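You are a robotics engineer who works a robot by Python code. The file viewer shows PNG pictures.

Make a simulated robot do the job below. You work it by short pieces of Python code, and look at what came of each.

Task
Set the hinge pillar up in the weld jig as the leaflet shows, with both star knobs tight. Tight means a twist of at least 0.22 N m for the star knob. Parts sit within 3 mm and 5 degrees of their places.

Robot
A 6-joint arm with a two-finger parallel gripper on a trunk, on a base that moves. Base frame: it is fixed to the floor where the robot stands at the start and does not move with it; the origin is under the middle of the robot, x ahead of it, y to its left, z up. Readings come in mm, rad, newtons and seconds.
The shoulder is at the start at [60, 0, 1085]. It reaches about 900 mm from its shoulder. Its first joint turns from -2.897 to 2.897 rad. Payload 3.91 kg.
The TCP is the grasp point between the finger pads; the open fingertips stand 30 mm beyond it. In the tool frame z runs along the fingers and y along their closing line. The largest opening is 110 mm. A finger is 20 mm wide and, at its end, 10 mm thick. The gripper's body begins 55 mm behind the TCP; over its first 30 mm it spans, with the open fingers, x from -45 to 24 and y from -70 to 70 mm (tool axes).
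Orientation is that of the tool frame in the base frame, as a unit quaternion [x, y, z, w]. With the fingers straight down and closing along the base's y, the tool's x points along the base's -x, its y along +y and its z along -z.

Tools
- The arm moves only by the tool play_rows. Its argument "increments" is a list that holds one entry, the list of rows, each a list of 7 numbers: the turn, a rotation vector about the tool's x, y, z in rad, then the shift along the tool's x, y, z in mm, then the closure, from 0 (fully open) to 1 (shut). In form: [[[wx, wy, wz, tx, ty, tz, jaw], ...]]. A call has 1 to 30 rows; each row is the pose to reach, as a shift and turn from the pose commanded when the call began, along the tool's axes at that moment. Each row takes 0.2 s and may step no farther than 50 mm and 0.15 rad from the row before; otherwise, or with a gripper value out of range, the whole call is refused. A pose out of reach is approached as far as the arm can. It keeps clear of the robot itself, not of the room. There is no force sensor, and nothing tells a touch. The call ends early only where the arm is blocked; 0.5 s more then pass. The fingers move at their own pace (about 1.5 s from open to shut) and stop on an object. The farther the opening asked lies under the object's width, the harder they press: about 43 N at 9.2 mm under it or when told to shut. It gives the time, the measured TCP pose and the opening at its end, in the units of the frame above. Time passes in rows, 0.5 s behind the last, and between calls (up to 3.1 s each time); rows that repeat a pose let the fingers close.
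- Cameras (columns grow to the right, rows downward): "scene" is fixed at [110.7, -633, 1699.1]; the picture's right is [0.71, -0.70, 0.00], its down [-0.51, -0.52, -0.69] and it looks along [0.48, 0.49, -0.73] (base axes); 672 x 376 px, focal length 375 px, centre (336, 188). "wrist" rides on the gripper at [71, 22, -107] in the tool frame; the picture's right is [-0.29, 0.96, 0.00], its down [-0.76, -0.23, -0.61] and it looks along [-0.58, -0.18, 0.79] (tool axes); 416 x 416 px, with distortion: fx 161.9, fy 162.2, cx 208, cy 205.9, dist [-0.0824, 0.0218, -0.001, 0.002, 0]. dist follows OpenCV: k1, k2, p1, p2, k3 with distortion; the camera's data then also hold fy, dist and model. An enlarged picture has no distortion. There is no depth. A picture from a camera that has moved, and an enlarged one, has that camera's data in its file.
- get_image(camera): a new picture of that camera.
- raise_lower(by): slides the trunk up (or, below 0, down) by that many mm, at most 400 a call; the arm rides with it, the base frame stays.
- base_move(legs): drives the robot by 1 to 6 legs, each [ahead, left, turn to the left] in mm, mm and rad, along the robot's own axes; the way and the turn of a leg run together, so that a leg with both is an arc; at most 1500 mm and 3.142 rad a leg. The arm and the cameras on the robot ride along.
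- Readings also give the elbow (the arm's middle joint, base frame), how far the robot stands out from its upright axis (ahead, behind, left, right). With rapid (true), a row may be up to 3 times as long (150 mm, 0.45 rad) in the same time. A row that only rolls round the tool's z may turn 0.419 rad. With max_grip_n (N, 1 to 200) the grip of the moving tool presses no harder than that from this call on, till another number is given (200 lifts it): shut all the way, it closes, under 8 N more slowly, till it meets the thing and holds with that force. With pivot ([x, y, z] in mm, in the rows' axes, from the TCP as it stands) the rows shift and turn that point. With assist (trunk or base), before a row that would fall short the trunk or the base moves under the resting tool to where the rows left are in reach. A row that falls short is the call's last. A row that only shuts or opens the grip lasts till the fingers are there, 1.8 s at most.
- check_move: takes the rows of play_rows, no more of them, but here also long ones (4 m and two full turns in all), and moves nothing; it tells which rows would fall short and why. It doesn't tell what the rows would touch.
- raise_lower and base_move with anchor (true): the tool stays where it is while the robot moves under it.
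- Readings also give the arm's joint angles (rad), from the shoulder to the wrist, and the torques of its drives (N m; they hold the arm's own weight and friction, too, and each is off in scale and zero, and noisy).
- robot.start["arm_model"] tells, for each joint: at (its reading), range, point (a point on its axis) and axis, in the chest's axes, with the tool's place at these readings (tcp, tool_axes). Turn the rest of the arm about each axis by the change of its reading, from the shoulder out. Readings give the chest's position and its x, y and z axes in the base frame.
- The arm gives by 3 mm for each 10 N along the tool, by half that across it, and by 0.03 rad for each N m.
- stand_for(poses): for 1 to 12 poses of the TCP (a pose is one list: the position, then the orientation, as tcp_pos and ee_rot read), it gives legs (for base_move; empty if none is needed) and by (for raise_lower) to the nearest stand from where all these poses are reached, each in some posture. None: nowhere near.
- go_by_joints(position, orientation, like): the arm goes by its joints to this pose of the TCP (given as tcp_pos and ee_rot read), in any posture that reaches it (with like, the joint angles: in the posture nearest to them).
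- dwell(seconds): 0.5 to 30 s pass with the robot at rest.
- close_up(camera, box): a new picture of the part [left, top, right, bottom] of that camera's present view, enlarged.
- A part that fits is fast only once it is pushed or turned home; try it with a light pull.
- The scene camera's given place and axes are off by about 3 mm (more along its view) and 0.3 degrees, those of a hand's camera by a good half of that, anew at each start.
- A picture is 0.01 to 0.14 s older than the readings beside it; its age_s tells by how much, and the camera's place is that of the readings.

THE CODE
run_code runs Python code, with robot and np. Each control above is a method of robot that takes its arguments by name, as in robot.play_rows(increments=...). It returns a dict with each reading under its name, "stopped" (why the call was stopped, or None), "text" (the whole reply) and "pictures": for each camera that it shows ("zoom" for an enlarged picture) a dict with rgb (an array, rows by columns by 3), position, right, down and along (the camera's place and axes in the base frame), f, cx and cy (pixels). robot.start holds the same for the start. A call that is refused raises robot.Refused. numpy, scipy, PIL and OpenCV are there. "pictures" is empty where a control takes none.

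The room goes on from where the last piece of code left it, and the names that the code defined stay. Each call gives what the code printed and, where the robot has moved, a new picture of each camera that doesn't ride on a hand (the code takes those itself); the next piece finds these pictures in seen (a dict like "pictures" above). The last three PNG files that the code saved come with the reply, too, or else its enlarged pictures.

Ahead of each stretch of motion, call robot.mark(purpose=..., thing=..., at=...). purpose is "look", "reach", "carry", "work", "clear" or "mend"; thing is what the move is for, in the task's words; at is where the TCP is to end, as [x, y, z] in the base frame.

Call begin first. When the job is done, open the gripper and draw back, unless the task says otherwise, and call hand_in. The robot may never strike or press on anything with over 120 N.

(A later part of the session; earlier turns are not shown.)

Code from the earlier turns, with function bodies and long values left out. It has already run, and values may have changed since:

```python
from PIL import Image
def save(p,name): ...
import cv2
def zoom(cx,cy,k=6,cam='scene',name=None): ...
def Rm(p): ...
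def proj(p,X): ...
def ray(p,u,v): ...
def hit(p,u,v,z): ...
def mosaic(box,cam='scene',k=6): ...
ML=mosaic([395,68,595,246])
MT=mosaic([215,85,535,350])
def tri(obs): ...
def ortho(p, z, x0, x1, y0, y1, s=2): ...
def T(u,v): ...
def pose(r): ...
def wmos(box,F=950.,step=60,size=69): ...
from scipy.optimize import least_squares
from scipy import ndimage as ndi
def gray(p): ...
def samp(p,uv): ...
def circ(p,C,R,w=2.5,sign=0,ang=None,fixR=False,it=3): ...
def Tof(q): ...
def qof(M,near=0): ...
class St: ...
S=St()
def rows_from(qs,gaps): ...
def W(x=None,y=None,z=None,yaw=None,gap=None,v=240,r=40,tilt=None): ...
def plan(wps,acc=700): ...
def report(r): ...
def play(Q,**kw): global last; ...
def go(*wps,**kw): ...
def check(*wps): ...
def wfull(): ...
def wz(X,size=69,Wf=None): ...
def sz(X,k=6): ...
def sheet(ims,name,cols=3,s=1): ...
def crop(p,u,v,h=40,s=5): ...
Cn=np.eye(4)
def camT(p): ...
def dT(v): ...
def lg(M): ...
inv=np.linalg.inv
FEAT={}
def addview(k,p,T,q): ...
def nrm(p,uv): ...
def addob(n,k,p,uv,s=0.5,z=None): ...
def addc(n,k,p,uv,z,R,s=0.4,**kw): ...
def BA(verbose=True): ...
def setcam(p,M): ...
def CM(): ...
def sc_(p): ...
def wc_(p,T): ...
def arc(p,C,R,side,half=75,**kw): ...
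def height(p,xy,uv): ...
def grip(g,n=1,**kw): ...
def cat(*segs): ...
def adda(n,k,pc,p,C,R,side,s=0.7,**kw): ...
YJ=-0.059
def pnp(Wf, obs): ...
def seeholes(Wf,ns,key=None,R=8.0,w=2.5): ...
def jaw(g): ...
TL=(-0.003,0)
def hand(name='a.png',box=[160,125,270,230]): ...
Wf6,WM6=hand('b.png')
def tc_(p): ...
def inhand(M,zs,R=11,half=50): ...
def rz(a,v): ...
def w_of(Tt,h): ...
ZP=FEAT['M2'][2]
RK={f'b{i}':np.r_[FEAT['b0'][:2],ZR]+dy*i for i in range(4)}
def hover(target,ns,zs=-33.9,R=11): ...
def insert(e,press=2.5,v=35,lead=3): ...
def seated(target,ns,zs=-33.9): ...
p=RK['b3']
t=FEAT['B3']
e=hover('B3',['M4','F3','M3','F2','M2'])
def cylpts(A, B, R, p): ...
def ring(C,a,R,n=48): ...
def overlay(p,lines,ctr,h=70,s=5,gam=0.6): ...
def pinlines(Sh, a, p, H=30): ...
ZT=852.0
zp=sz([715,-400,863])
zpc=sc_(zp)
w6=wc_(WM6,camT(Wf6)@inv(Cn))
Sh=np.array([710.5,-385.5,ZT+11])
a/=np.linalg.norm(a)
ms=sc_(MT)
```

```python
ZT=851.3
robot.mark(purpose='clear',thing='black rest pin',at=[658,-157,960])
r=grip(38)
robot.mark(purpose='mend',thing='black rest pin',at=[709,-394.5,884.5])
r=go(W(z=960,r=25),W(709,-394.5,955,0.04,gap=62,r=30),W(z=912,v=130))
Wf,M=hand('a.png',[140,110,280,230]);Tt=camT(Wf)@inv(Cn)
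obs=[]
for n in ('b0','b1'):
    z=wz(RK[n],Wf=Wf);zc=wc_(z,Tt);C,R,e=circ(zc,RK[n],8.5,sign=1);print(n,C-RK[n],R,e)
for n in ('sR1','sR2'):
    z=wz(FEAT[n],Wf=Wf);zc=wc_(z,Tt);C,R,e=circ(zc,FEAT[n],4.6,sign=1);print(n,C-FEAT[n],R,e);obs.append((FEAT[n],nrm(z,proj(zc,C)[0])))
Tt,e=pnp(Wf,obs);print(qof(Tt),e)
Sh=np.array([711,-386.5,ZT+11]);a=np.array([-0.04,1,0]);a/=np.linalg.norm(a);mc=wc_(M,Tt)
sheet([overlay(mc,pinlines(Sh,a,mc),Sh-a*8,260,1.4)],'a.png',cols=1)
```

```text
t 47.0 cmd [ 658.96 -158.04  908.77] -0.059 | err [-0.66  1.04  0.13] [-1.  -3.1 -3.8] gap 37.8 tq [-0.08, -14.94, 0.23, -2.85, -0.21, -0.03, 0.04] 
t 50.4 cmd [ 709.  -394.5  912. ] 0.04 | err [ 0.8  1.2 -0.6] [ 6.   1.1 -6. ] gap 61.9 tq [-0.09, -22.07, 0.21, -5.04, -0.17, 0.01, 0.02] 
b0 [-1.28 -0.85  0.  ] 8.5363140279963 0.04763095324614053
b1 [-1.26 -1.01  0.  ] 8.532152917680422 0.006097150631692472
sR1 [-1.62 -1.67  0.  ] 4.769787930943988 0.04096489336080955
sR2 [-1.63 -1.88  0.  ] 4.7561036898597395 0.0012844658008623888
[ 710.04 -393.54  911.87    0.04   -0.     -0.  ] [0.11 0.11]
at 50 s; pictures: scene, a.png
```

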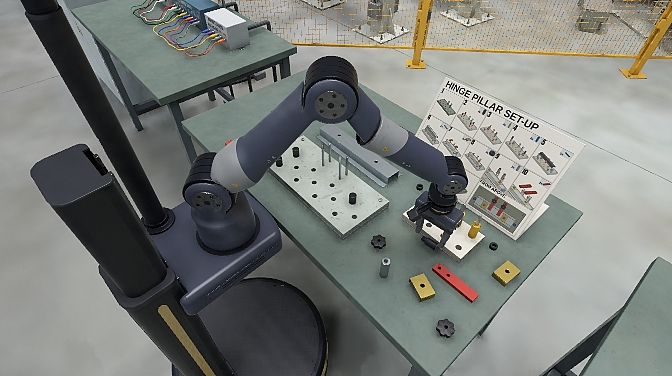

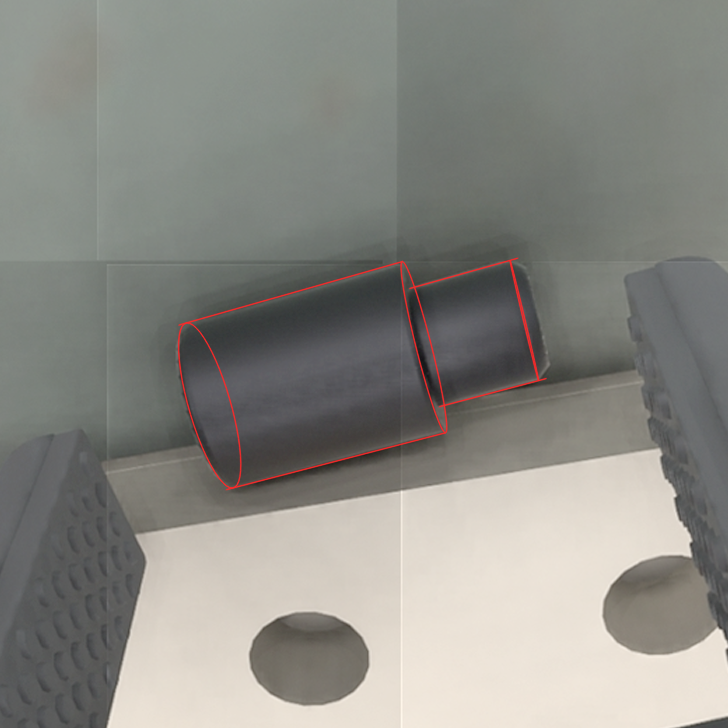

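```python
r=play(cat([W(708,-395,900,v=70,r=5),W(z=884.5,v=60)],('g',36,1)))
assert r['finger_gap']>41
r=play(cat([W(x=706,z=892,v=50,r=5),W(x=672,z=892,v=80,r=5),W(z=884.3,v=40)],('g',58,1)))
psi=0.045;a=np.array([-np.sin(psi),np.cos(psi),0]);c=np.array([np.cos(psi),np.sin(psi),0])
Sh=np.array([675,-386.5,ZT+11]);G=Sh-a*17
fd=(a-[0,0,1])/np.sqrt(2)
tcp=G+fd*(3-30);print(tcp)
hv=tcp+[0,0,28]
wp=[W(z=918,v=130,r=12),W(hv[0]-1,hv[1]+8,hv[2]+25,psi-np.pi/2,gap=40,tilt=tuple(c[:2]*np.pi/4*0.8),r=15),W(hv[0]-1,hv[1]-1,hv[2],tilt=tuple(c[:2]*np.pi/4),v=120)]
check(*wp)
# also test the later placing pose
q0=S.q.copy();fd2=(-a-[0,0,1])/np.sqrt(2);t2=FEAT['F3']+[0,0,17]+fd2*(3-30)
Q=np.array([np.r_[tcp,psi-np.pi/2,c[:2]*np.pi/4,40],np.r_[640,-280,960,psi-np.pi/2,0,0,40],np.r_[t2+[0,0,40],psi-np.pi/2,-c[:2]*np.pi/4,40],np.r_[t2,psi-np.pi/2,-c[:2]*np.pi/4,40]])
print(robot.check_move(increments=[rows_from(Q[:,:6],Q[:,6])])['text'])
save(sz([690,-390,880],k=8),'a.png')
```

```text
t 52.3 cmd [ 708.  -395.   884.5] 0.04 | err [ 0.2  0.4 -0.8] [ 6.   3.1 -4. ] gap 44.6 tq [-0.02, -22.07, 0.17, -4.63, -0.16, -0.03, -0.01] 
t 53.6 cmd [ 672.  -395.   884.3] 0.04 | err [-1.3  0.9  1.5] [-0.  1.  2.] gap 58.4 tq [0.21, -21.25, 0.31, -4.36, -0.08, 0.02, -0.04] 
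[ 676.62 -422.56  881.39]
18 every row is in reach
every row is in reach
at 54 s; pictures: scene, a.png
```

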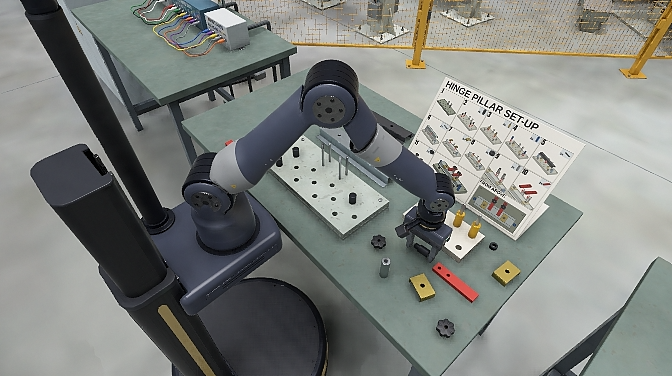

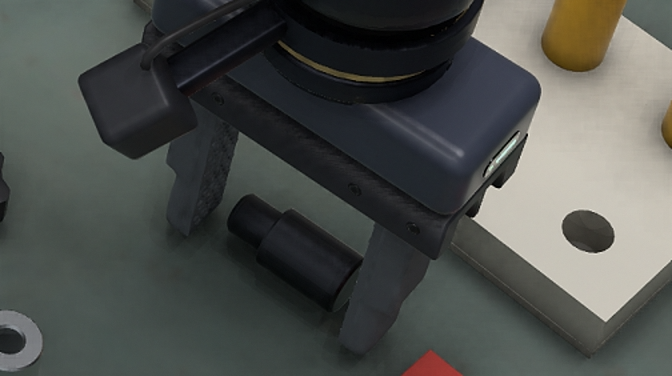

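```python
robot.mark(purpose='mend',thing='black rest pin',at=[*map(float,tcp)])
r=go(*wp);print(r['joint angles'])
Wf,M=hand('a.png',[150,110,280,230]);Tt=camT(Wf)@inv(Cn)
def featobs(Wf,lst,Tt=None):
    Tt=camT(Wf)@inv(Cn) if Tt is None else Tt;obs=[]
    for n,X,R0_ in lst:
        z=wz(X,Wf=Wf);zc=wc_(z,Tt);C,R,e=circ(zc,X,R0_,sign=1);ok=abs(R-R0_)<0.35 and e<0.12;print(n,C-X,round(R,2),round(e,2),'' if ok else 'BAD',end=' | ')
        if ok: obs.append((X,nrm(z,proj(zc,C)[0])))
    Tt,e=pnp(Wf,obs);t=qof(Tt,Wf['q'][3]);print('\nres',np.round(e,1),'true',t[:3],'true-cmd',t[:3]-Wf['q'][:3],np.round((t[3:]-Wf['q'][3:])*1e3,1));return Tt
Tt=featobs(Wf,[(n,RK[n],8.5) for n in ('b0','b1')]+[(n,FEAT[n],8) for n in ('M4','F3')])
mc=wc_(M,Tt);zp=sc_(sz([690,-390,880]))
sheet([overlay(mc,pinlines(Sh,a,mc),Sh-a*8,240,1),overlay(zp,pinlines(Sh,a,zp),Sh-a*8,120,2)],'a.png',cols=2)
```

```text
t 57.8 cmd [ 675.62 -423.56  909.39] -1.526 | err [-1.12 -0.44 -1.59] [0.9 1.3 0.1] gap 40.9 tq [-0.02, -26.81, 0.25, -5.37, 0.27, 0.66, -0.08] 
[1.009, 1.337, 0.0, 0.586, 0.382, 1.911, 0.513]
b0 [-1.57 -0.52  0.  ] 8.48 0.04  | b1 [-1.53 -0.42  0.  ] 8.5 0.04  | M4 [-1.37 -0.73  0.  ] 7.99 0.05  | F3 [-1.4  -0.87  0.  ] 7.98 0.05  | 
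res [0.1 0.1 0.2 0.2] true [ 674.74 -424.32  909.13] true-cmd [-0.88 -0.77 -0.26] [-2.3  3.  -2.1]
at 58 s; pictures: scene, a.png
```

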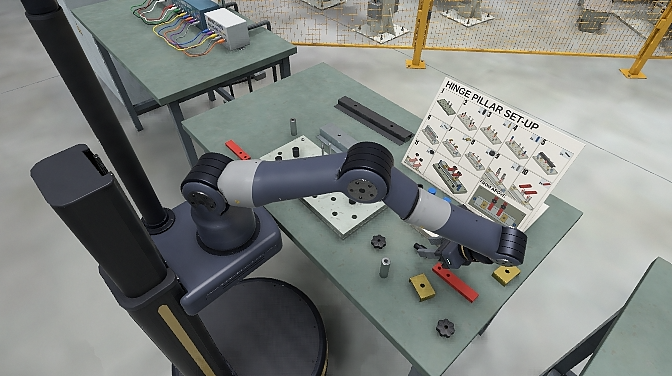

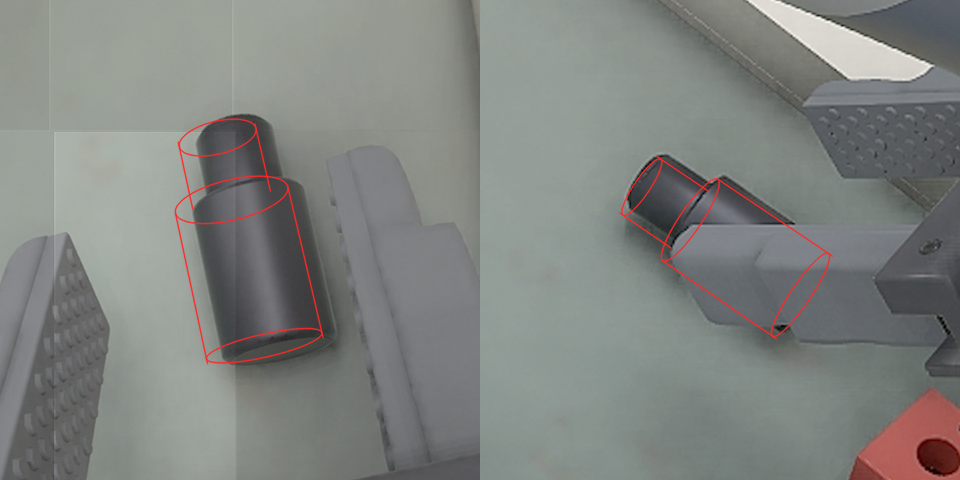

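```python
ims=[]
for i in range(2):
    Wf=wfull();z=wz(Sh-a*8,Wf=Wf);mc=wc_(z,Tt);zp=sc_(sz([690,-390,880]))
    ims+=[overlay(mc,pinlines(Sh,a,mc),Sh-a*8,160,1),overlay(zp,pinlines(Sh,a,zp),Sh-a*8,64,2.5)]
sheet(ims,'a.png',cols=4)
```

```text
at 58 s; pictures: a.png
```

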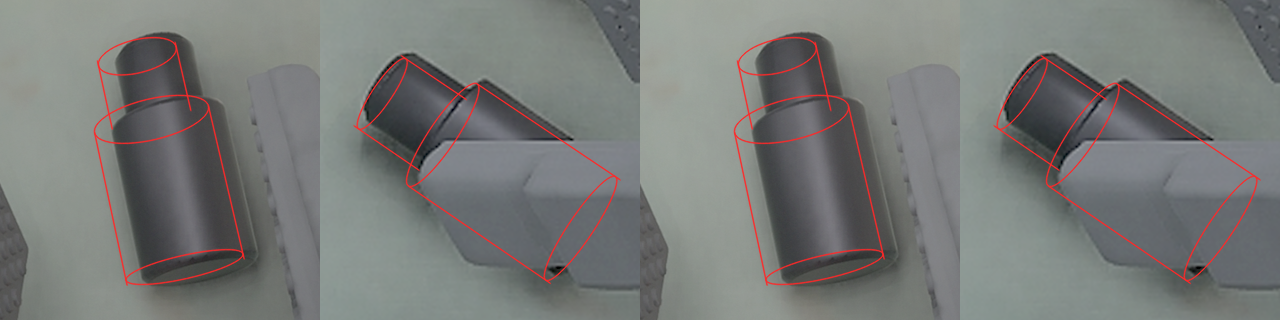

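```python
def seg(A,B,n=12,t0=0.1,t1=0.9):
    t=np.linspace(t0,t1,n)[:,None];return np.array(A)*(1-t)+np.array(B)*t
def efit(model,x0,ws=(14,7,4,3),prior=None,verbose=True):
    # model(x) -> list of (cam, polyline Nx3); fits points to the strongest edge along the normal
    x=np.array(x0,float);x00=x.copy()
    for w in ws:
        tg=[]
        for p,L in model(x):
            uv=proj(p,L);d=np.gradient(uv,axis=0);n=np.stack([d[:,1],-d[:,0]],1);n/=np.linalg.norm(n,axis=1)[:,None]+1e-12
            ww=w*(0.5 if p['f']>1500 else 1)+1
            s=np.arange(-ww,ww+.01,0.2);I=samp(p,uv[:,None]+n[:,None]*s[None,:,None])
            g=np.linalg.norm(ndi.gaussian_filter1d(I,3,axis=1,order=1),axis=-1);j=g.argmax(1)
            H,Wd=p['rgb'].shape[:2];ok=(j>0)&(j<len(s)-1)&(g.max(1)>0.35)&(uv[:,0]>3)&(uv[:,1]>3)&(uv[:,0]<Wd-3)&(uv[:,1]<H-3)
            tg.append((uv+n*s[j][:,None],n,ok))
        def res(x):
            r=[((proj(p,L)-t)*n).sum(1)[ok] for (p,L),(t,n,ok) in zip(model(x),tg)]
            if prior is not None: r.append((x-x00)/prior*0.5)
            return np.concatenate(r)
        s=least_squares(res,x,loss='cauchy',f_scale=max(0.6,w/6),x_scale='jac');x=s.x
    if verbose: print('fit',np.round(x,3).tolist(),'res',[round(float(np.median(((proj(p,L)-t)*n).sum(1)[ok])),1) if ok.any() else None for (p,L),(t,n,ok) in zip(model(x),tg)])
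    return x
zs0=sc_(sz([690,-390,880]));zw0=wc_(wz(Sh-a*8,Wf=Wf),Tt)
def mdl(x):
    a=np.array([-np.sin(x[3]),np.cos(x[3]),0]);Sh=x[:3];o=[]
    for A,B in cylpts(Sh,Sh-a*29,11,zw0)+cylpts(Sh+a*3,Sh+a*13,7.6,zw0): o.append((zw0,seg(A,B)))
    for A,B in cylpts(Sh+a*2,Sh+a*13,7.6,zs0): o.append((zs0,seg(A,B)))
    o.append((zw0,ring(Sh+a*15,a,6.6)[:0+49][np.argsort(proj(zw0,ring(Sh+a*15,a,6.6))[:,1])[:9]][np.argsort(proj(zw0,ring(Sh+a*15,a,6.6)[np.argsort(proj(zw0,ring(Sh+a*15,a,6.6))[:,1])[:9]])[:,0])]))
    return o
xx=efit(lambda x:mdl(x)[:6],[678,-386.5,861.5,0.04],prior=np.array([5,.3,5,.2]),ws=(8,5,3))
a2=np.array([-np.sin(xx[3]),np.cos(xx[3]),0])
sheet([overlay(zw0,pinlines(xx[:3],a2,zw0),Sh-a*8,160,1.5),overlay(zs0,pinlines(xx[:3],a2,zs0),Sh-a*8,60,4)],'a.png',cols=2)
```

```text
fit [677.98, -386.5, 861.236, 0.04] res [1.7, -0.3, 0.3, -0.9, 0.5, -0.1]
at 58 s; pictures: a.png
```

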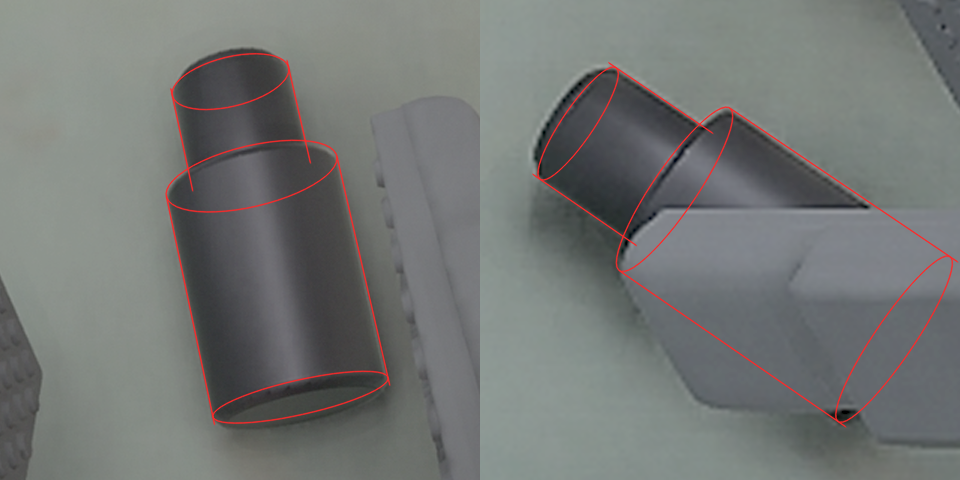

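```python
ZT=850.2
Sh=xx[:3].copy();G=Sh-a*17;tcp=G+fd*(3.5-30);cm=tcp+[0.9,0.8,0.26]
r=play(cat([W(cm[0],cm[1],cm[2]+14,v=60,r=6),W(z=cm[2],v=50)],('g',0,1)))
assert r['finger_gap']>18
WfG,MG=hand('a.png',[150,110,280,230]);TG=featobs(WfG,[(n,RK[n],8.5) for n in ('b0',)]+[(n,FEAT[n],8) for n in ('M4','F3')])
zw0=wc_(MG,TG);sheet([overlay(zw0,pinlines(Sh,a2,zw0),Sh-a*8,200,1.2)],'b.png',cols=1)
t2=FEAT['F3']+[0,0,17]+fd2*(3.5-30);print(t2)
robot.mark(purpose='mend',thing='black rest pin',at=[*map(float,t2)])
yw=S.q[3]
r=play(plan([W(z=cm[2]+45,v=100,r=30),W(635,-290,985,tilt=(0,0),r=80),W(t2[0],t2[1],t2[2]+55,tilt=tuple(-c[:2]*np.pi/4),r=20),W(z=t2[2]+22,v=100)],acc=450));print(r['joint angles'])
Wf,M=hand('a.png',[150,110,280,230]);zs0=sz(FEAT['F3']+[0,0,25]);sheet([M,zs0],'a.png',cols=2,s=0.8)
```

```text
t 59.6 cmd [ 680.49 -421.4   880.23] -1.526 | err [ 0.11 -1.3  -1.33] [0.9 1.3 0.1] gap 20.8 tq [0.13, -26.73, 0.32, -5.05, 0.22, 0.65, 0.01] 
b0 [-0.18  1.38  0.  ] 8.51 0.01  | M4 [-0.22  0.78  0.  ] 7.97 0.05  | F3 [-0.27  0.41  0.  ] 7.97 0.06  | 
res [0.2 0.3 0.4] true [ 680.29 -422.04  880.17] true-cmd [-0.2  -0.63 -0.06] [-1.   3.1 -0.9]
[ 589.27 -133.94  913.81]
t 63.3 cmd [ 589.27 -133.94  935.81] -1.526 | err [-0.47  0.54  0.59] [-0.6  3.2 -3.8] gap 20.8 tq [0.25, -10.97, 0.17, -1.8, -0.36, 0.76, -0.02] 
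[-0.11, 0.564, 0.0, 2.25, -1.206, 0.855, 2.705]
at 63 s; pictures: scene, b.png, a.png
```

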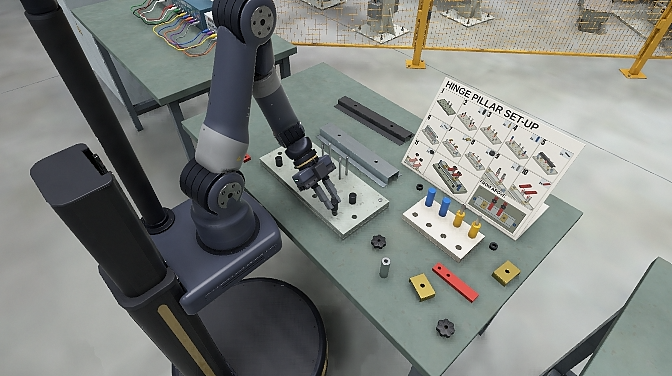

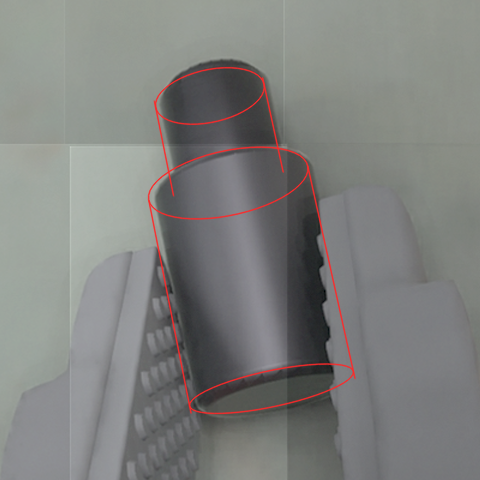

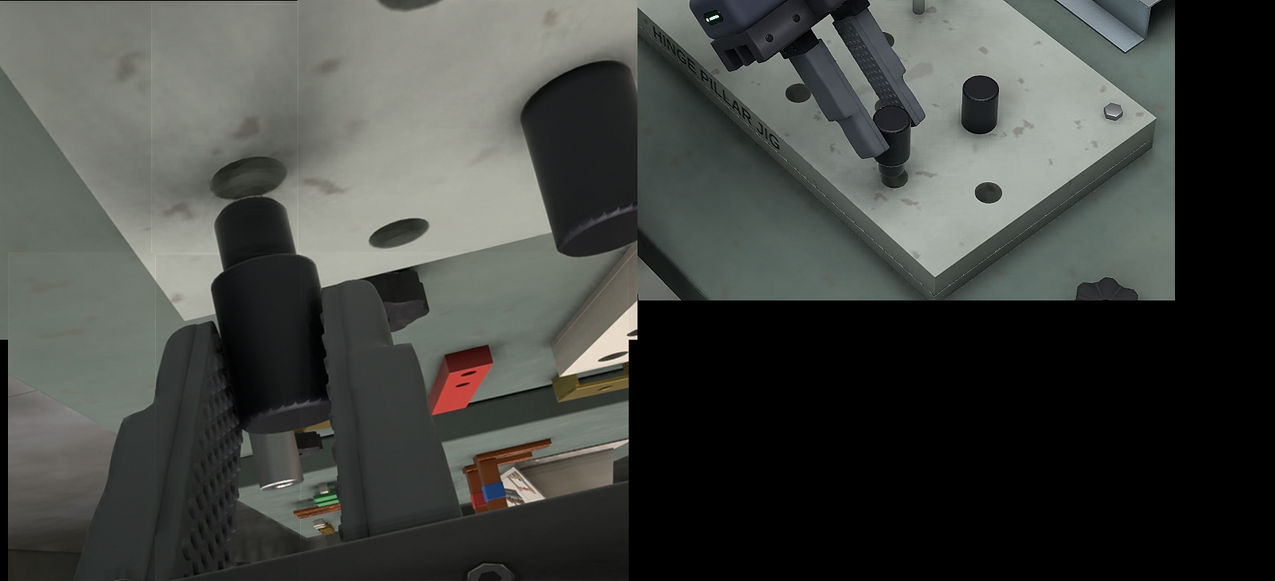

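```python
Tt=seeholes(Wf,['F3','M4','M3','F2','M2'])
Tpin=Tt@inv(TG);Sh2=(Tpin@np.r_[Sh+[0.7,0,0],1])[:3];a3=Tpin[:3,:3]@a2;print(Sh2-FEAT['F3'],a3*1000)
zsc=sc_(zs0);mc=wc_(M,Tt)
def ax_(x): a=np.array([x[3],x[4],-1]);return a/np.linalg.norm(a)
def hring(C,a,R,p,side,half=60,n=14):
    v=np.array(C)-p['position'];v=v-a*(v@a);v/=np.linalg.norm(v);w=np.cross(a,v);t=np.radians(np.linspace(-half,half,n))
    return C+R*(np.outer(np.cos(t),v)*(1 if side=='far' else -1)+np.outer(np.sin(t),w))
def mdl(x):
    a=ax_(x);Sh=x[:3];o=[]
    for A,B in cylpts(Sh,Sh-a*12,11,mc)+cylpts(Sh+a*4,Sh+a*13,7.6,mc): o.append((mc,seg(A,B)))
    o.append((mc,hring(Sh,a,11,mc,'near')))
    for A,B in cylpts(Sh,Sh-a*8,11,zsc): o.append((zsc,seg(A,B)))
    o.append((zsc,hring(Sh,a,11,zsc,'near',80)));o.append((zsc,hring(Sh-a*29.2,a,10.8,zsc,'far',70)))
    return o
xx=efit(mdl,np.r_[Sh2,a3[:2]],ws=(7,4,3));print('shoulder',xx[:3]-FEAT['F3'],'tip',xx[:3]+15*ax_(xx)-FEAT['F3'])
dh=circ(zsc,FEAT['M4'],8,sign=1)[0]-FEAT['M4'];print(dh)
sheet([overlay(mc,pinlines(xx[:3],ax_(xx),mc)+[ring(FEAT['F3'],np.array([0,0,1.]),8)],xx[:3],200,1.2),overlay(zsc,pinlines(xx[:3],ax_(xx),zsc)+[ring(FEAT['F3'],np.array([0,0,1.]),8)],xx[:3],60,4)],'a.png',cols=2)
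```

```text
F3 [-0.5   1.61  0.  ] 8.0 0.06  | M4 [-0.88  2.08  0.  ] 7.92 0.05  | M3 [-0.83  1.29  0.  ] 7.93 0.05  | F2 [-0.45  0.69  0.  ] 8.01 0.05  | M2 [-1.26  2.29  0.  ] 9.34 0.16 BAD | 
res [0.2 0.2 0.6 0.2] true [ 588.07 -132.28  936.41] [-1.53 -0.78 -0.04] true-cmd [-1.21  1.66  0.59] [-1.5  1.2 -1.9]
[-1.15  1.4  22.8 ] [   6.41   -1.6  -999.98]
fit [588.878, -151.137, 900.867, -0.007, 0.004] res [2.1, -0.4, 0.0, -0.0, 0.1, -1.2, -0.1, -0.4, 0.3]
shoulder [-1.24  1.52 22.79] tip [-1.33  1.58  7.79]
[-0.03  0.05  0.  ]
at 63 s; pictures: a.png
```

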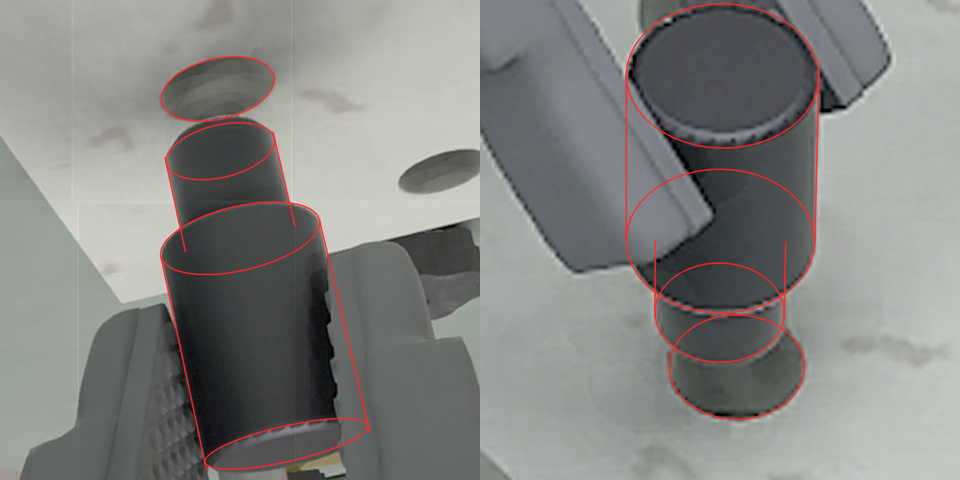

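```python
zs_=insert(np.array([-1.15,1.4,22.8]),press=1.8,lead=5)
Wf,M=hand('a.png',[150,110,280,230]);Tt=seeholes(Wf,['M4','M3','F2']);mc=wc_(M,Tt);zsc=sc_(sz(FEAT['F3']+[0,0,25]))
def mdl2(x): return [m for i,m in enumerate(mdl(x)) if i not in (2,3)]
xx=efit(mdl2,np.r_[FEAT['F3'],0,0],ws=(7,4,3));print('shoulder',xx[:3]-FEAT['F3'])
sheet([overlay(mc,[],xx[:3],160,1),overlay(zsc,[],xx[:3]+[0,0,10],60,2.6)],'a.png',cols=2)
```

```text
t 64.4 cmd [ 590.42 -135.34  911.21] -1.526 | err [0.18 0.54 2.39] [-2.1 -2.7 -0.4] gap 20.8 tq [-0.48, -10.13, 0.15, -1.22, -0.22, -0.62, -0.03] 
M4 [ 1.11 -0.68  0.  ] 7.36 0.46 BAD | M3 [-0.85  3.88  0.  ] 7.75 0.04  | F2 [0.2  2.24 0.  ] 7.81 0.1  | 
res [0.3 0.1] true [ 589.78 -133.78  913.84] [-1.53 -0.79 -0.04] true-cmd [-0.64  1.56  2.63] [-2.2 -4.  -1.2]
fit [590.268, -152.487, 878.407, -0.015, 0.02] res [1.0, -2.1, 0.0, -0.7, 0.2, -0.1, 0.1]
shoulder [0.15 0.17 0.33]
at 64 s; pictures: scene, a.png
```

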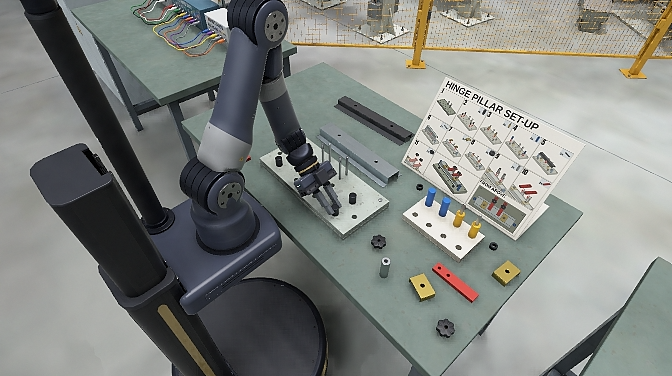

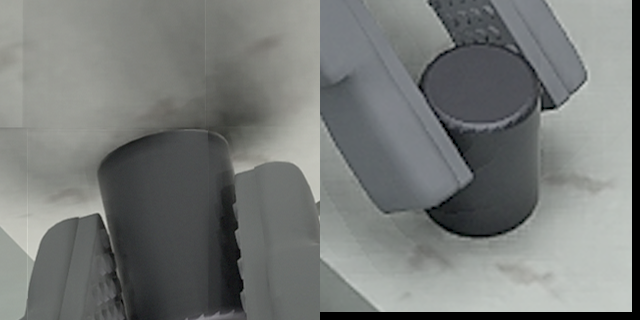

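```python
ms=sc_(MT);ml=sc_(ML)
print('blue top',height(ms,RK['u0'][:2],T(503,84)),height(ms,RK['u1'][:2],T(590,143)),'yellow top',height(ms,RK['y0'][:2],T(675,220)),height(ms,RK['y1'][:2],T(770,288)),'tip',height(ms,RK['y0'][:2],T(697,166)),height(ms,RK['y1'][:2],T(795,233)))
A=hit(ml,37,572,ZT+4);B=hit(ml,724,1036,ZT+2);print(A,B)
u=(B-A)/np.linalg.norm(B-A)
for P,uv in ((A,(304,53)),(B,(1144,460))):
    d=ray(ml,*uv);t=((P-ml['position'])@u)/(d@u);print(ml['position']+t*d)
for k in ['stud1','guide1','slvL','knob1','br2','g1','g2','sL1','sL2','sR1','sR2']: print(k,FEAT[k])
```

```text
blue top 929.5898856006513 930.2665135348072 yellow top 920.344477521583 919.2788421235716 tip 957.6454008331141 957.4117040989327
[ 913.41 -139.6   854.2 ] [ 893.11 -556.8   852.2 ]
[1061.45 -148.06 1116.36]
[1041.   -565.25 1113.91]
stud1 [704.53  15.31 968.87]
guide1 [732.15  13.93 952.4 ]
slvL [763.88 232.69 913.42]
knob1 [ 614.48 -297.81  869.17]
br2 [ 773.97 -588.64  868.66]
g1 [847.31  85.75 881.86]
g2 [835.62 -93.71 881.94]
sL1 [558.61 241.37 862.26]
sL2 [559.97 269.29 862.18]
sR1 [ 664.13 -460.4   861.57]
sR2 [ 662.49 -488.34  861.57]
at 64 s; pictures: none, as the robot has not moved
```

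```python
robot.mark(purpose='clear',thing='black rest pin',at=[590,-130,960])
r=grip(38)
p=RK['y0']
robot.mark(purpose='reach',thing='yellow locating pin',at=[*map(float,p[:2]),917])
r=play(cat([W(y=S.q[1]+8,z=965,r=25),W(p[0],p[1],1012,YJ,gap=37,tilt=TL,r=20),W(z=940,v=150,r=5),W(z=917,v=80)],('g',0,1)))
assert r['finger_gap']>18
t=FEAT['M1']
robot.mark(purpose='carry',thing='yellow locating pin',at=[*map(float,t[:2]),923])
r=play(plan([W(z=937,v=60,r=5),W(z=1012,v=170,r=25),W(650,-170,1010,r=120),W(t[0],t[1],990,r=35),W(z=942,v=120)],acc=450))
e=hover('M1',['M0','F1','M2','F2','B1'],zs=-44.9)
```

```text
t 65.8 cmd [ 590.42 -135.34  911.21] -1.526 | err [ 0.38 -0.26 -1.51] [0.9 1.2 2.8] gap 37.5 tq [0.42, -12.09, 0.24, -0.9, -0.38, 0.67, -0.03] 
t 71.3 cmd [ 808.97 -415.94  917.  ] -0.059 | err [-0.07  0.64 -0.1 ] [ 3.  -2.9  2.2] gap 21.3 tq [-0.32, -27.2, 0.24, -6.44, -0.23, 0.07, 0.05] 
t 75.6 cmd [637.29  69.66 942.  ] -0.059 | err [-1.39  0.74  1.2 ] [ 3.  -4.9  4.2] gap 21.3 tq [0.25, -12.82, 0.47, -4.21, -0.15, 0.11, -0.01] 
M0 [1.44 0.57 0.  ] 8.1 0.05  | F1 [1.18 0.22 0.  ] 8.09 0.04  | M2 [1.35 0.13 0.  ] 8.09 0.01  | F2 [ 1.15 -0.02  0.  ] 8.08 0.0  | B1 [-2.26 -2.32  0.  ] 7.96 0.41 BAD | 
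res [0.2 0.2 0.4 0.2] true [635.44  70.88 942.26] [-0.06 -0.01  0.  ] true-cmd [-1.85  1.21  0.26] [ 2.3 -3.3  3.6]
in hand [  0.34  -0.09 -44.9 ] 0.13
offset [-1.67  0.82 19.29]
at 76 s; pictures: scene, a.png
```

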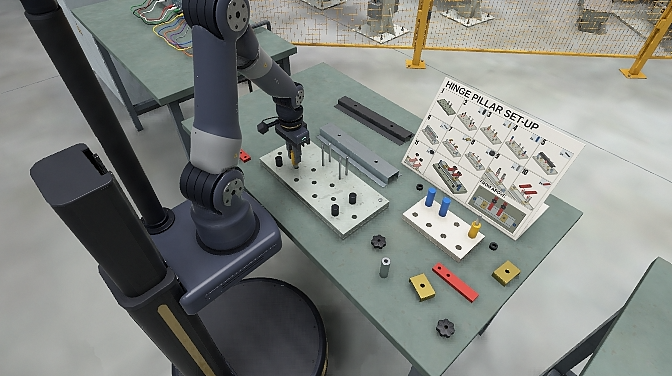

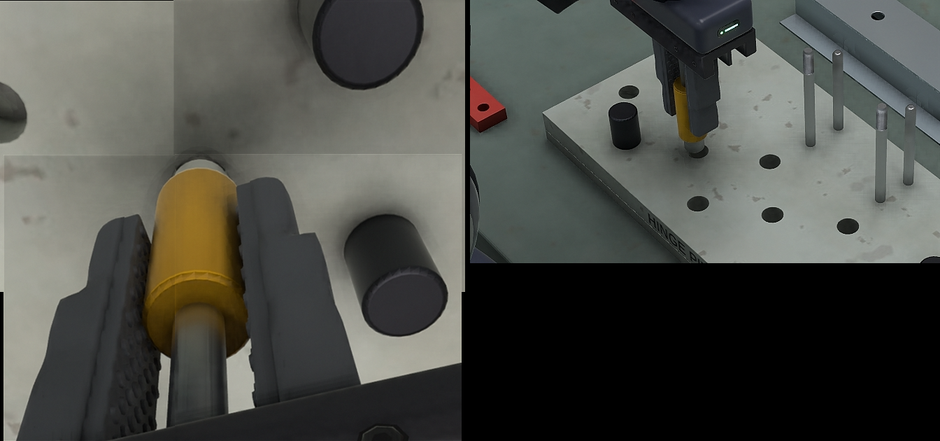

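```python
def seat_ok(ns,zs):
    Wf=wfull();Tt=seeholes(Wf,ns);d=Tt[2,3]+zs-ZP;print('shoulder above plate',round(d,2));assert d<1.3
zs_=insert(e*[0.9,0.9,1]);seat_ok(['M0','F1','M2','F2'],-44.9)
robot.mark(purpose='clear',thing='yellow locating pin',at=[637,70,1005])
r=grip(37);TL=(0,0)
p=RK['y1']
robot.mark(purpose='reach',thing='yellow locating pin',at=[*map(float,p[:2]),917])
r=play(cat([W(z=1020,r=20),W(655,-170,1015,r=120,tilt=TL),W(p[0],p[1],1012,r=20),W(z=940,v=150,r=5),W(z=917,v=80)],('g',0,1)))
assert r['finger_gap']>18
t=FEAT['M3']
robot.mark(purpose='carry',thing='yellow locating pin',at=[*map(float,t[:2]),923])
r=play(plan([W(z=937,v=60,r=5),W(z=1012,v=170,r=25),W(t[0]+0.5,t[1]-0.5,1000,r=25),W(z=942,v=120)],acc=450))
e=hover('M3',['M4','F1','M2','F2','B2'],zs=-44.9)
```

```text
t 76.7 cmd [638.79  68.92 920.21] -0.059 | err [-0.79  0.78  2.59] [ 3.  -2.9  2.2] gap 21.3 tq [0.4, -9.2, 0.31, -2.31, -0.01, -0.13, -0.04] 
M0 [0.58 0.73 0.  ] 8.08 0.0  | F1 [0.48 0.48 0.  ] 8.09 0.05  | M2 [0.56 0.51 0.  ] 8.06 0.05  | F2 [0.55 0.44 0.  ] 8.05 0.05  | 
res [0.1 0.2 0.2 0.1] true [637.68  70.1  922.99] [-0.06 -0.    0.  ] true-cmd [-1.11  1.18  2.78] [ 3.4 -0.9  3.7]
shoulder above plate 0.02
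t 78.1 cmd [638.79  68.92 920.21] -0.059 | err [ 0.11  0.08 -1.41] [ 3.  -2.9  2.2] gap 37.1 tq [0.52, -12.69, 0.14, -2.86, -0.07, -0.08, -0.03] 
t 83.8 cmd [ 806.03 -465.86  917.  ] -0.059 | err [-0.13 -0.64 -0.2 ] [ 1.   3.9 -4.1] gap 21.3 tq [0.02, -24.65, 0.24, -5.24, -0.27, 0.4, 0.06] 
t 88.2 cmd [ 627.15 -110.32  942.  ] -0.059 | err [ 0.55 -0.38 -1.5 ] [ 1.   5.9 -2.2] gap 21.3 tq [0.43, -12.09, 0.04, -3.96, -0.1, 0.05, -0.03] 
M4 [ 0.25 -0.41  0.  ] 8.09 0.05  | F1 [0.2  0.02 0.  ] 8.08 0.05  | M2 [ 0.33 -0.    0.  ] 8.12 0.05  | F2 [ 0.17 -0.2   0.  ] 8.1 0.05  | B2 [ 0.47 -0.08  0.  ] 8.12 0.05  | 
res [0.3 0.2 0.3 0.4 0.4] true [ 627.19 -110.82  941.6 ] [-0.06  0.   -0.  ] true-cmd [ 0.04 -0.51 -0.4 ] [ 3.4  4.6 -2.5]
in hand [  0.01   0.13 -44.9 ] 0.15
offset [ 0.67 -0.67 18.63]
at 88 s; pictures: scene, a.png
```

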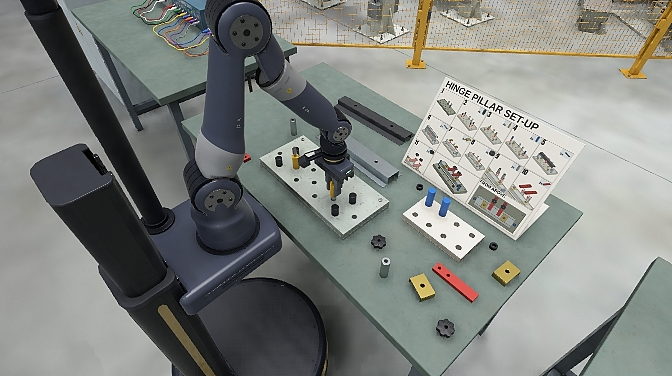

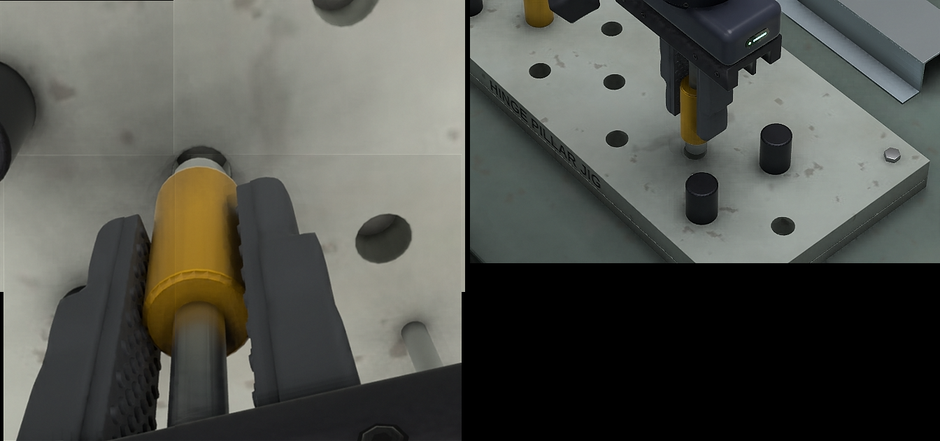

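```python
zs_=insert(e*[0.9,0.9,1]);seat_ok(['M4','F1','M2','F2','B2'],-44.9)
robot.mark(purpose='clear',thing='yellow locating pin',at=[626,-110,1005])
r=grip(37)
p=RK['u0']
robot.mark(purpose='reach',thing='blue end stop',at=[*map(float,p[:2]),922])
r=play(cat([W(z=1020,r=20),W(p[0],p[1],995,r=25),W(z=945,v=150,r=5),W(z=922,v=80)],('g',0,1)))
assert r['finger_gap']>18
t=FEAT['M0']
robot.mark(purpose='carry',thing='blue end stop',at=[*map(float,t[:2]),928])
r=play(plan([W(z=942,v=60,r=5),W(z=1000,v=170,r=40),W(690,-140,1055,r=100),W(t[0]+0.5,t[1],1050,r=45),W(z=947,v=140)],acc=450))
e=hover('M0',['F1','M2','F2','B1'],zs=-49.9)
```

```text
t 89.3 cmd [ 626.54 -109.72  920.87] -0.059 | err [-0.74  0.12  1.43] [ 7.  -0.1 -2. ] gap 21.3 tq [-0.55, -8.64, 0.11, -1.62, 0.17, 0.17, -0.02] 
M4 [-0.14  0.25  0.  ] 8.07 0.05  | F1 [-0.06 -0.    0.  ] 8.04 0.05  | M2 [-0.02  0.19  0.  ] 8.08 0.0  | F2 [-0.09  0.16  0.  ] 8.08 0.05  | B2 [-0.11  0.21  0.  ] 8.08 0.05  | 
res [0.1 0.4 0.5 0.2 0.3] true [ 626.41 -109.51  923.5 ] [-0.06 -0.   -0.  ] true-cmd [-0.13  0.21  2.63] [ 3.6 -0.  -3.1]
shoulder above plate 0.52
t 90.1 cmd [ 626.54 -109.72  920.87] -0.059 | err [-1.04  0.62 -0.77] [ 7.  -2.1 -1.9] gap 37.2 tq [0.17, -11.98, 0.3, -3.27, -0.07, 0.05, -0.06] 
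t 94.4 cmd [ 814.85 -316.12  922.  ] -0.059 | err [ 0.95 -0.08 -0.2 ] [7. 0. 0.] gap 21.3 tq [-0.2, -22.92, 0.23, -5.41, -0.06, 0.06, 0.0] 
t 99.2 cmd [643.13 159.44 947.  ] -0.059 | err [-0.43  1.16 -0.5 ] [7. 0. 0.] gap 21.3 tq [0.49, -13.92, 0.31, -4.59, -0.18, 0.08, -0.04] 
F1 [-0.85 -0.5   0.  ] 8.06 0.0  | M2 [-0.79 -0.56  0.  ] 8.05 0.03  | F2 [-0.91 -0.65  0.  ] 8.03 0.05  | B1 [-1.4  -1.17  0.  ] 8.56 0.37 BAD | 
res [0.1 0.2 0.1] true [642.64 159.93 946.77] [-0.05 -0.    0.  ] true-cmd [-0.49  0.49 -0.23] [ 4.1 -0.6  0.5]
in hand [ -1.29   0.45 -49.9 ] 0.21
offset [-1.28  0.98 18.8 ]
at 99 s; pictures: scene, a.png
```

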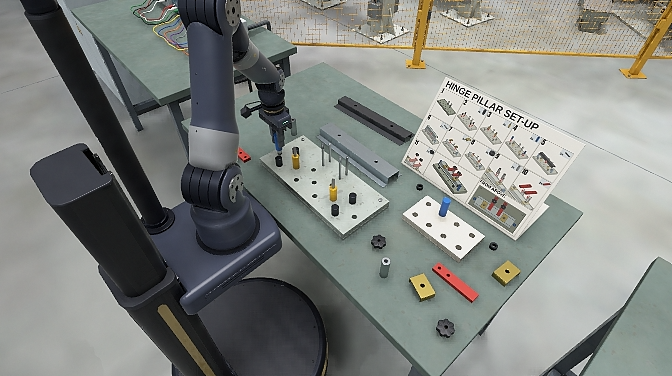

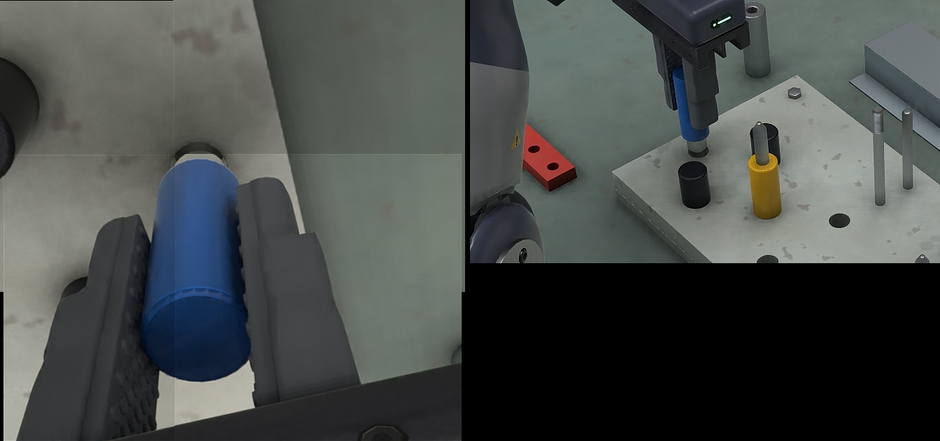

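```python
def chroma(p):
    q=dict(p);I=np.asarray(p['rgb']).astype(np.float32);c=(I.max(-1)-I.min(-1))/(I.max(-1)+20)*255;q['rgb']=np.repeat(c[...,None],3,-1);q.pop('_g',None);return q
def hover(target,ns,zs=-33.9,R=11,col=True):
    Wf,M=hand('a.png');Tt=seeholes(Wf,ns);h=inhand(chroma(M) if col else M,zs,R);e=w_of(Tt,h)-FEAT[target];mc=wc_(M,Tt)
    print('offset',e,'rim',arc(mc,FEAT[target],8,'near',half=40,fixR=True,w=1.0,sign=1)[0]-FEAT[target])
    up=np.array([0,0,1.]);Image.fromarray(overlay(mc,[ring(FEAT[target],up,8),ring(FEAT[target]+e,up,11)],FEAT[target]+e,90,3)).save('a.png');return e
e=hover('M0',['F1','M2','F2'],zs=-49.9)
```

```text
F1 [-0.85 -0.49  0.  ] 8.07 0.02  | M2 [-0.79 -0.56  0.  ] 8.05 0.05  | F2 [-0.91 -0.65  0.  ] 8.03 0.05  | 
res [0.1 0.2 0.1] true [642.64 159.92 946.77] [-0.05 -0.    0.  ] true-cmd [-0.49  0.48 -0.23] [ 4.2 -0.6  0.5]
in hand [  0.07  -0.06 -49.9 ] 0.01
offset [ 0.05  0.4  18.8 ] rim [-0.29 -0.    0.  ]
at 99 s; pictures: a.png
```

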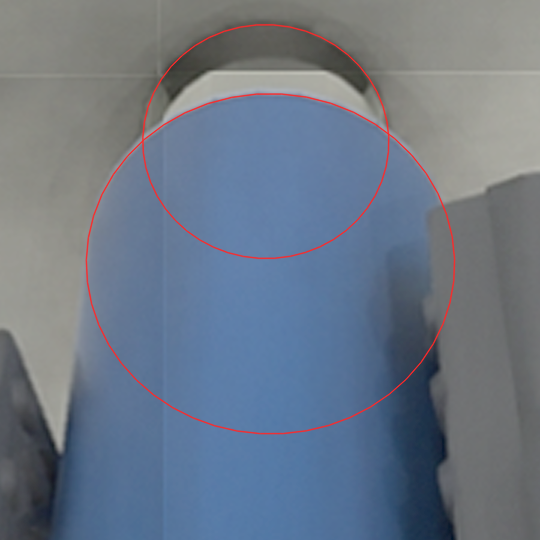

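```python
zs_=insert(e*[0.9,0.9,1]+[0.15,0,0]);seat_ok(['F1','M2','F2'],-49.9)
robot.mark(purpose='clear',thing='blue end stop',at=[642,159,1005])
r=grip(37)
p=RK['u1']
robot.mark(purpose='reach',thing='blue end stop',at=[*map(float,p[:2]),922])
r=play(cat([W(z=1020,r=30),W(700,-130,1025,r=120),W(p[0],p[1],990,r=28),W(z=945,v=150,r=5),W(z=922,v=80)],('g',0,1)))
assert r['finger_gap']>18
t=FEAT['M4']
robot.mark(purpose='carry',thing='blue end stop',at=[*map(float,t[:2]),928])
r=play(plan([W(z=942,v=60,r=5),W(z=992,v=170,r=30),W(t[0]+0.3,t[1]-0.3,992,r=25),W(z=947,v=120)],acc=450))
e=hover('M4',['F1','M2','F2','B2'],zs=-49.9)
```

```text
t 100.3 cmd [642.93 159.08 925.7 ] -0.059 | err [-1.33  0.82  1.8 ] [ 7.  -0.1 -2. ] gap 21.3 tq [0.14, -11.3, 0.2, -2.73, 0.01, -0.04, -0.04] 
F1 [ 0.54 -0.36  0.  ] 8.05 0.05  | M2 [ 0.58 -0.25  0.  ] 8.03 0.05  | F2 [ 0.66 -0.35  0.  ] 8.01 0.05  | 
res [0.2 0.2 0.3] true [642.33 159.09 927.97] [-0.05 -0.   -0.  ] true-cmd [-0.61  0.01  2.27] [ 5.3 -0.1 -0.5]
shoulder above plate -0.0
t 100.8 cmd [642.93 159.08 925.7 ] -0.059 | err [-0.63  0.82 -0.7 ] [1. 0. 0.] gap 37.1 tq [0.11, -14.36, 0.37, -3.42, -0.18, 0.04, -0.02] 
t 106.3 cmd [ 811.91 -366.03  922.  ] -0.059 | err [-0.81  0.43 -0.4 ] [1.  2.1 1.9] gap 21.3 tq [-0.37, -23.74, 0.31, -5.76, -0.13, 0.2, 0.04] 
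t 109.7 cmd [ 621.67 -199.95  947.  ] -0.059 | err [0.83 0.85 0.2 ] [1.  2.1 1.9] gap 21.3 tq [0.25, -13.25, 0.14, -4.4, -0.07, 0.08, -0.02] 
F1 [-0.62 -0.42  0.  ] 7.14 0.41 BAD | M2 [-0.1  -0.72  0.  ] 8.02 0.04  | F2 [ 0.14 -0.62  0.  ] 8.02 0.05  | B2 [ 0.03 -0.77  0.  ] 8.4 0.17 BAD | 
res [0.5 0.5] true [ 622.06 -199.41  947.2 ] [-0.06  0.    0.  ] true-cmd [0.39 0.55 0.2 ] [0.  3.4 1.3]
in hand [  0.05  -0.17 -49.9 ] 0.04
offset [ 0.67  0.25 19.23] rim [-0.08  0.86  0.  ]
at 110 s; pictures: scene, a.png
```

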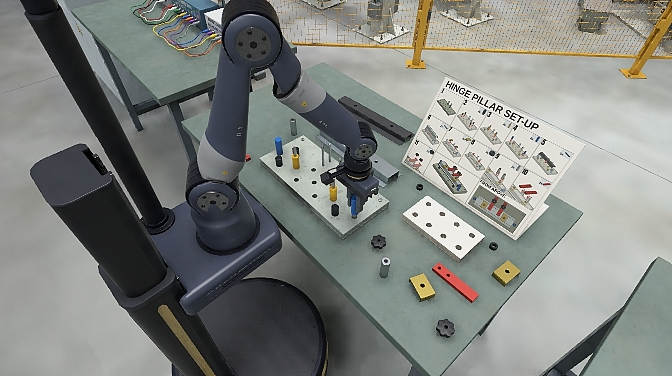

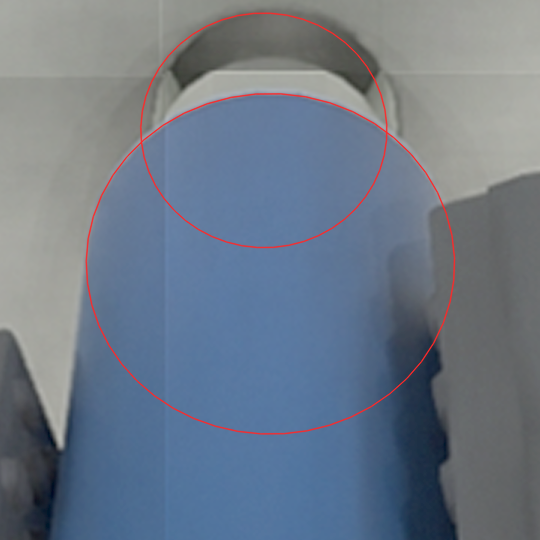

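```python
zs_=insert(np.array([0.7,-0.5,19.2]));seat_ok(['M2','F2'],-49.9)
ms=sc_(MT)
for n,tl,bl,fl in (('grey',[(627,259),(697,224),(1104,513),(1038,558)],[(628,298),(1032,599),(1097,554)],[(606,311),(1007,615),(1121,539)]),('black',[(738,88),(781,65),(1183,288),(1141,319)],[(739,113),(1137,346),(1177,317)],[(712,129),(1111,364),(1201,298)])):
    zt=881.9 if n=='grey' else 877
    top=[hit(ms,*u,zt) for u in tl];print(n,'top',top,np.linalg.norm(top[0]-top[1]),np.linalg.norm(top[2]-top[3]),np.linalg.norm(top[0]-top[3]))
    b=[hit(ms,*u,ZT+1.5) for u in bl];f=[hit(ms,*u,ZT+1) for u in fl];print(' wall foot',b,'flange',f,np.linalg.norm(f[1]-f[2]),np.linalg.norm(f[0]-f[1]))
    print(' h',[height(ms,b[i][:2],tl[j]) for i,j in ((0,0),(1,3),(2,2))])
sheet([crop(MT,1065,555,70,4),crop(MT,1160,320,70,4)],'a.png',cols=2)
```

```text
t 110.8 cmd [ 620.97 -199.45  925.3 ] -0.059 | err [0.63 0.55 1.8 ] [ 1.   2.  -0.1] gap 21.3 tq [0.55, -11.18, 0.23, -2.55, -0.23, 0.36, 0.02] 
M2 [-0.5 -0.4  0. ] 8.01 0.04  | F2 [-0.29 -0.12  0.  ] 8.02 0.04  | 
res [0.2 0.2] true [ 621.48 -198.94  927.62] [-0.06  0.    0.  ] true-cmd [0.51 0.52 2.32] [-0.6  2.6  0.4]
shoulder above plate -0.36
grey top [array([825.14, 162.33, 881.9 ]), array([878.58, 157.84, 881.9 ]), array([ 856.02, -171.82,  881.9 ]), array([ 805.4 , -168.98,  881.9 ])] 53.628724248171416 50.69722926622388 331.8896839218275
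 wall foot [array([825.89, 163.46, 851.7 ]), array([ 805.24, -169.14,  851.7 ]), array([ 855.9 , -172.01,  851.7 ])] flange [array([808.46, 164.09, 851.2 ]), array([ 787.4 , -167.18,  851.2 ]), array([ 874.58, -173.6 ,  851.2 ])] 87.42204922536793 331.9402695073823
 h [np.float64(880.8695213083812), np.float64(882.1186032577575), np.float64(882.083375151608)]
black top [array([1004.29,  248.61,  877.  ]), array([1043.55,  247.81,  877.  ]), array([1043.65,  -81.78,  877.  ]), array([1003.17,  -82.31,  877.  ])] 39.26655070139501 40.48025527934033 330.9200544821386
 wall foot [array([1011.44,  254.53,  851.7 ]), array([1008.96,  -79.24,  851.7 ]), array([1047.43,  -79.23,  851.7 ])] flange [array([986.31, 254.45, 851.2 ]), array([985.64, -78.43, 851.2 ]), array([1072.85,  -77.97,  851.2 ])] 87.21817287183721 332.8832679888664
 h [np.float64(870.9355738416058), np.float64(871.8727104859145), np.float64(873.5404516346463)]
at 111 s; pictures: scene, a.png
```

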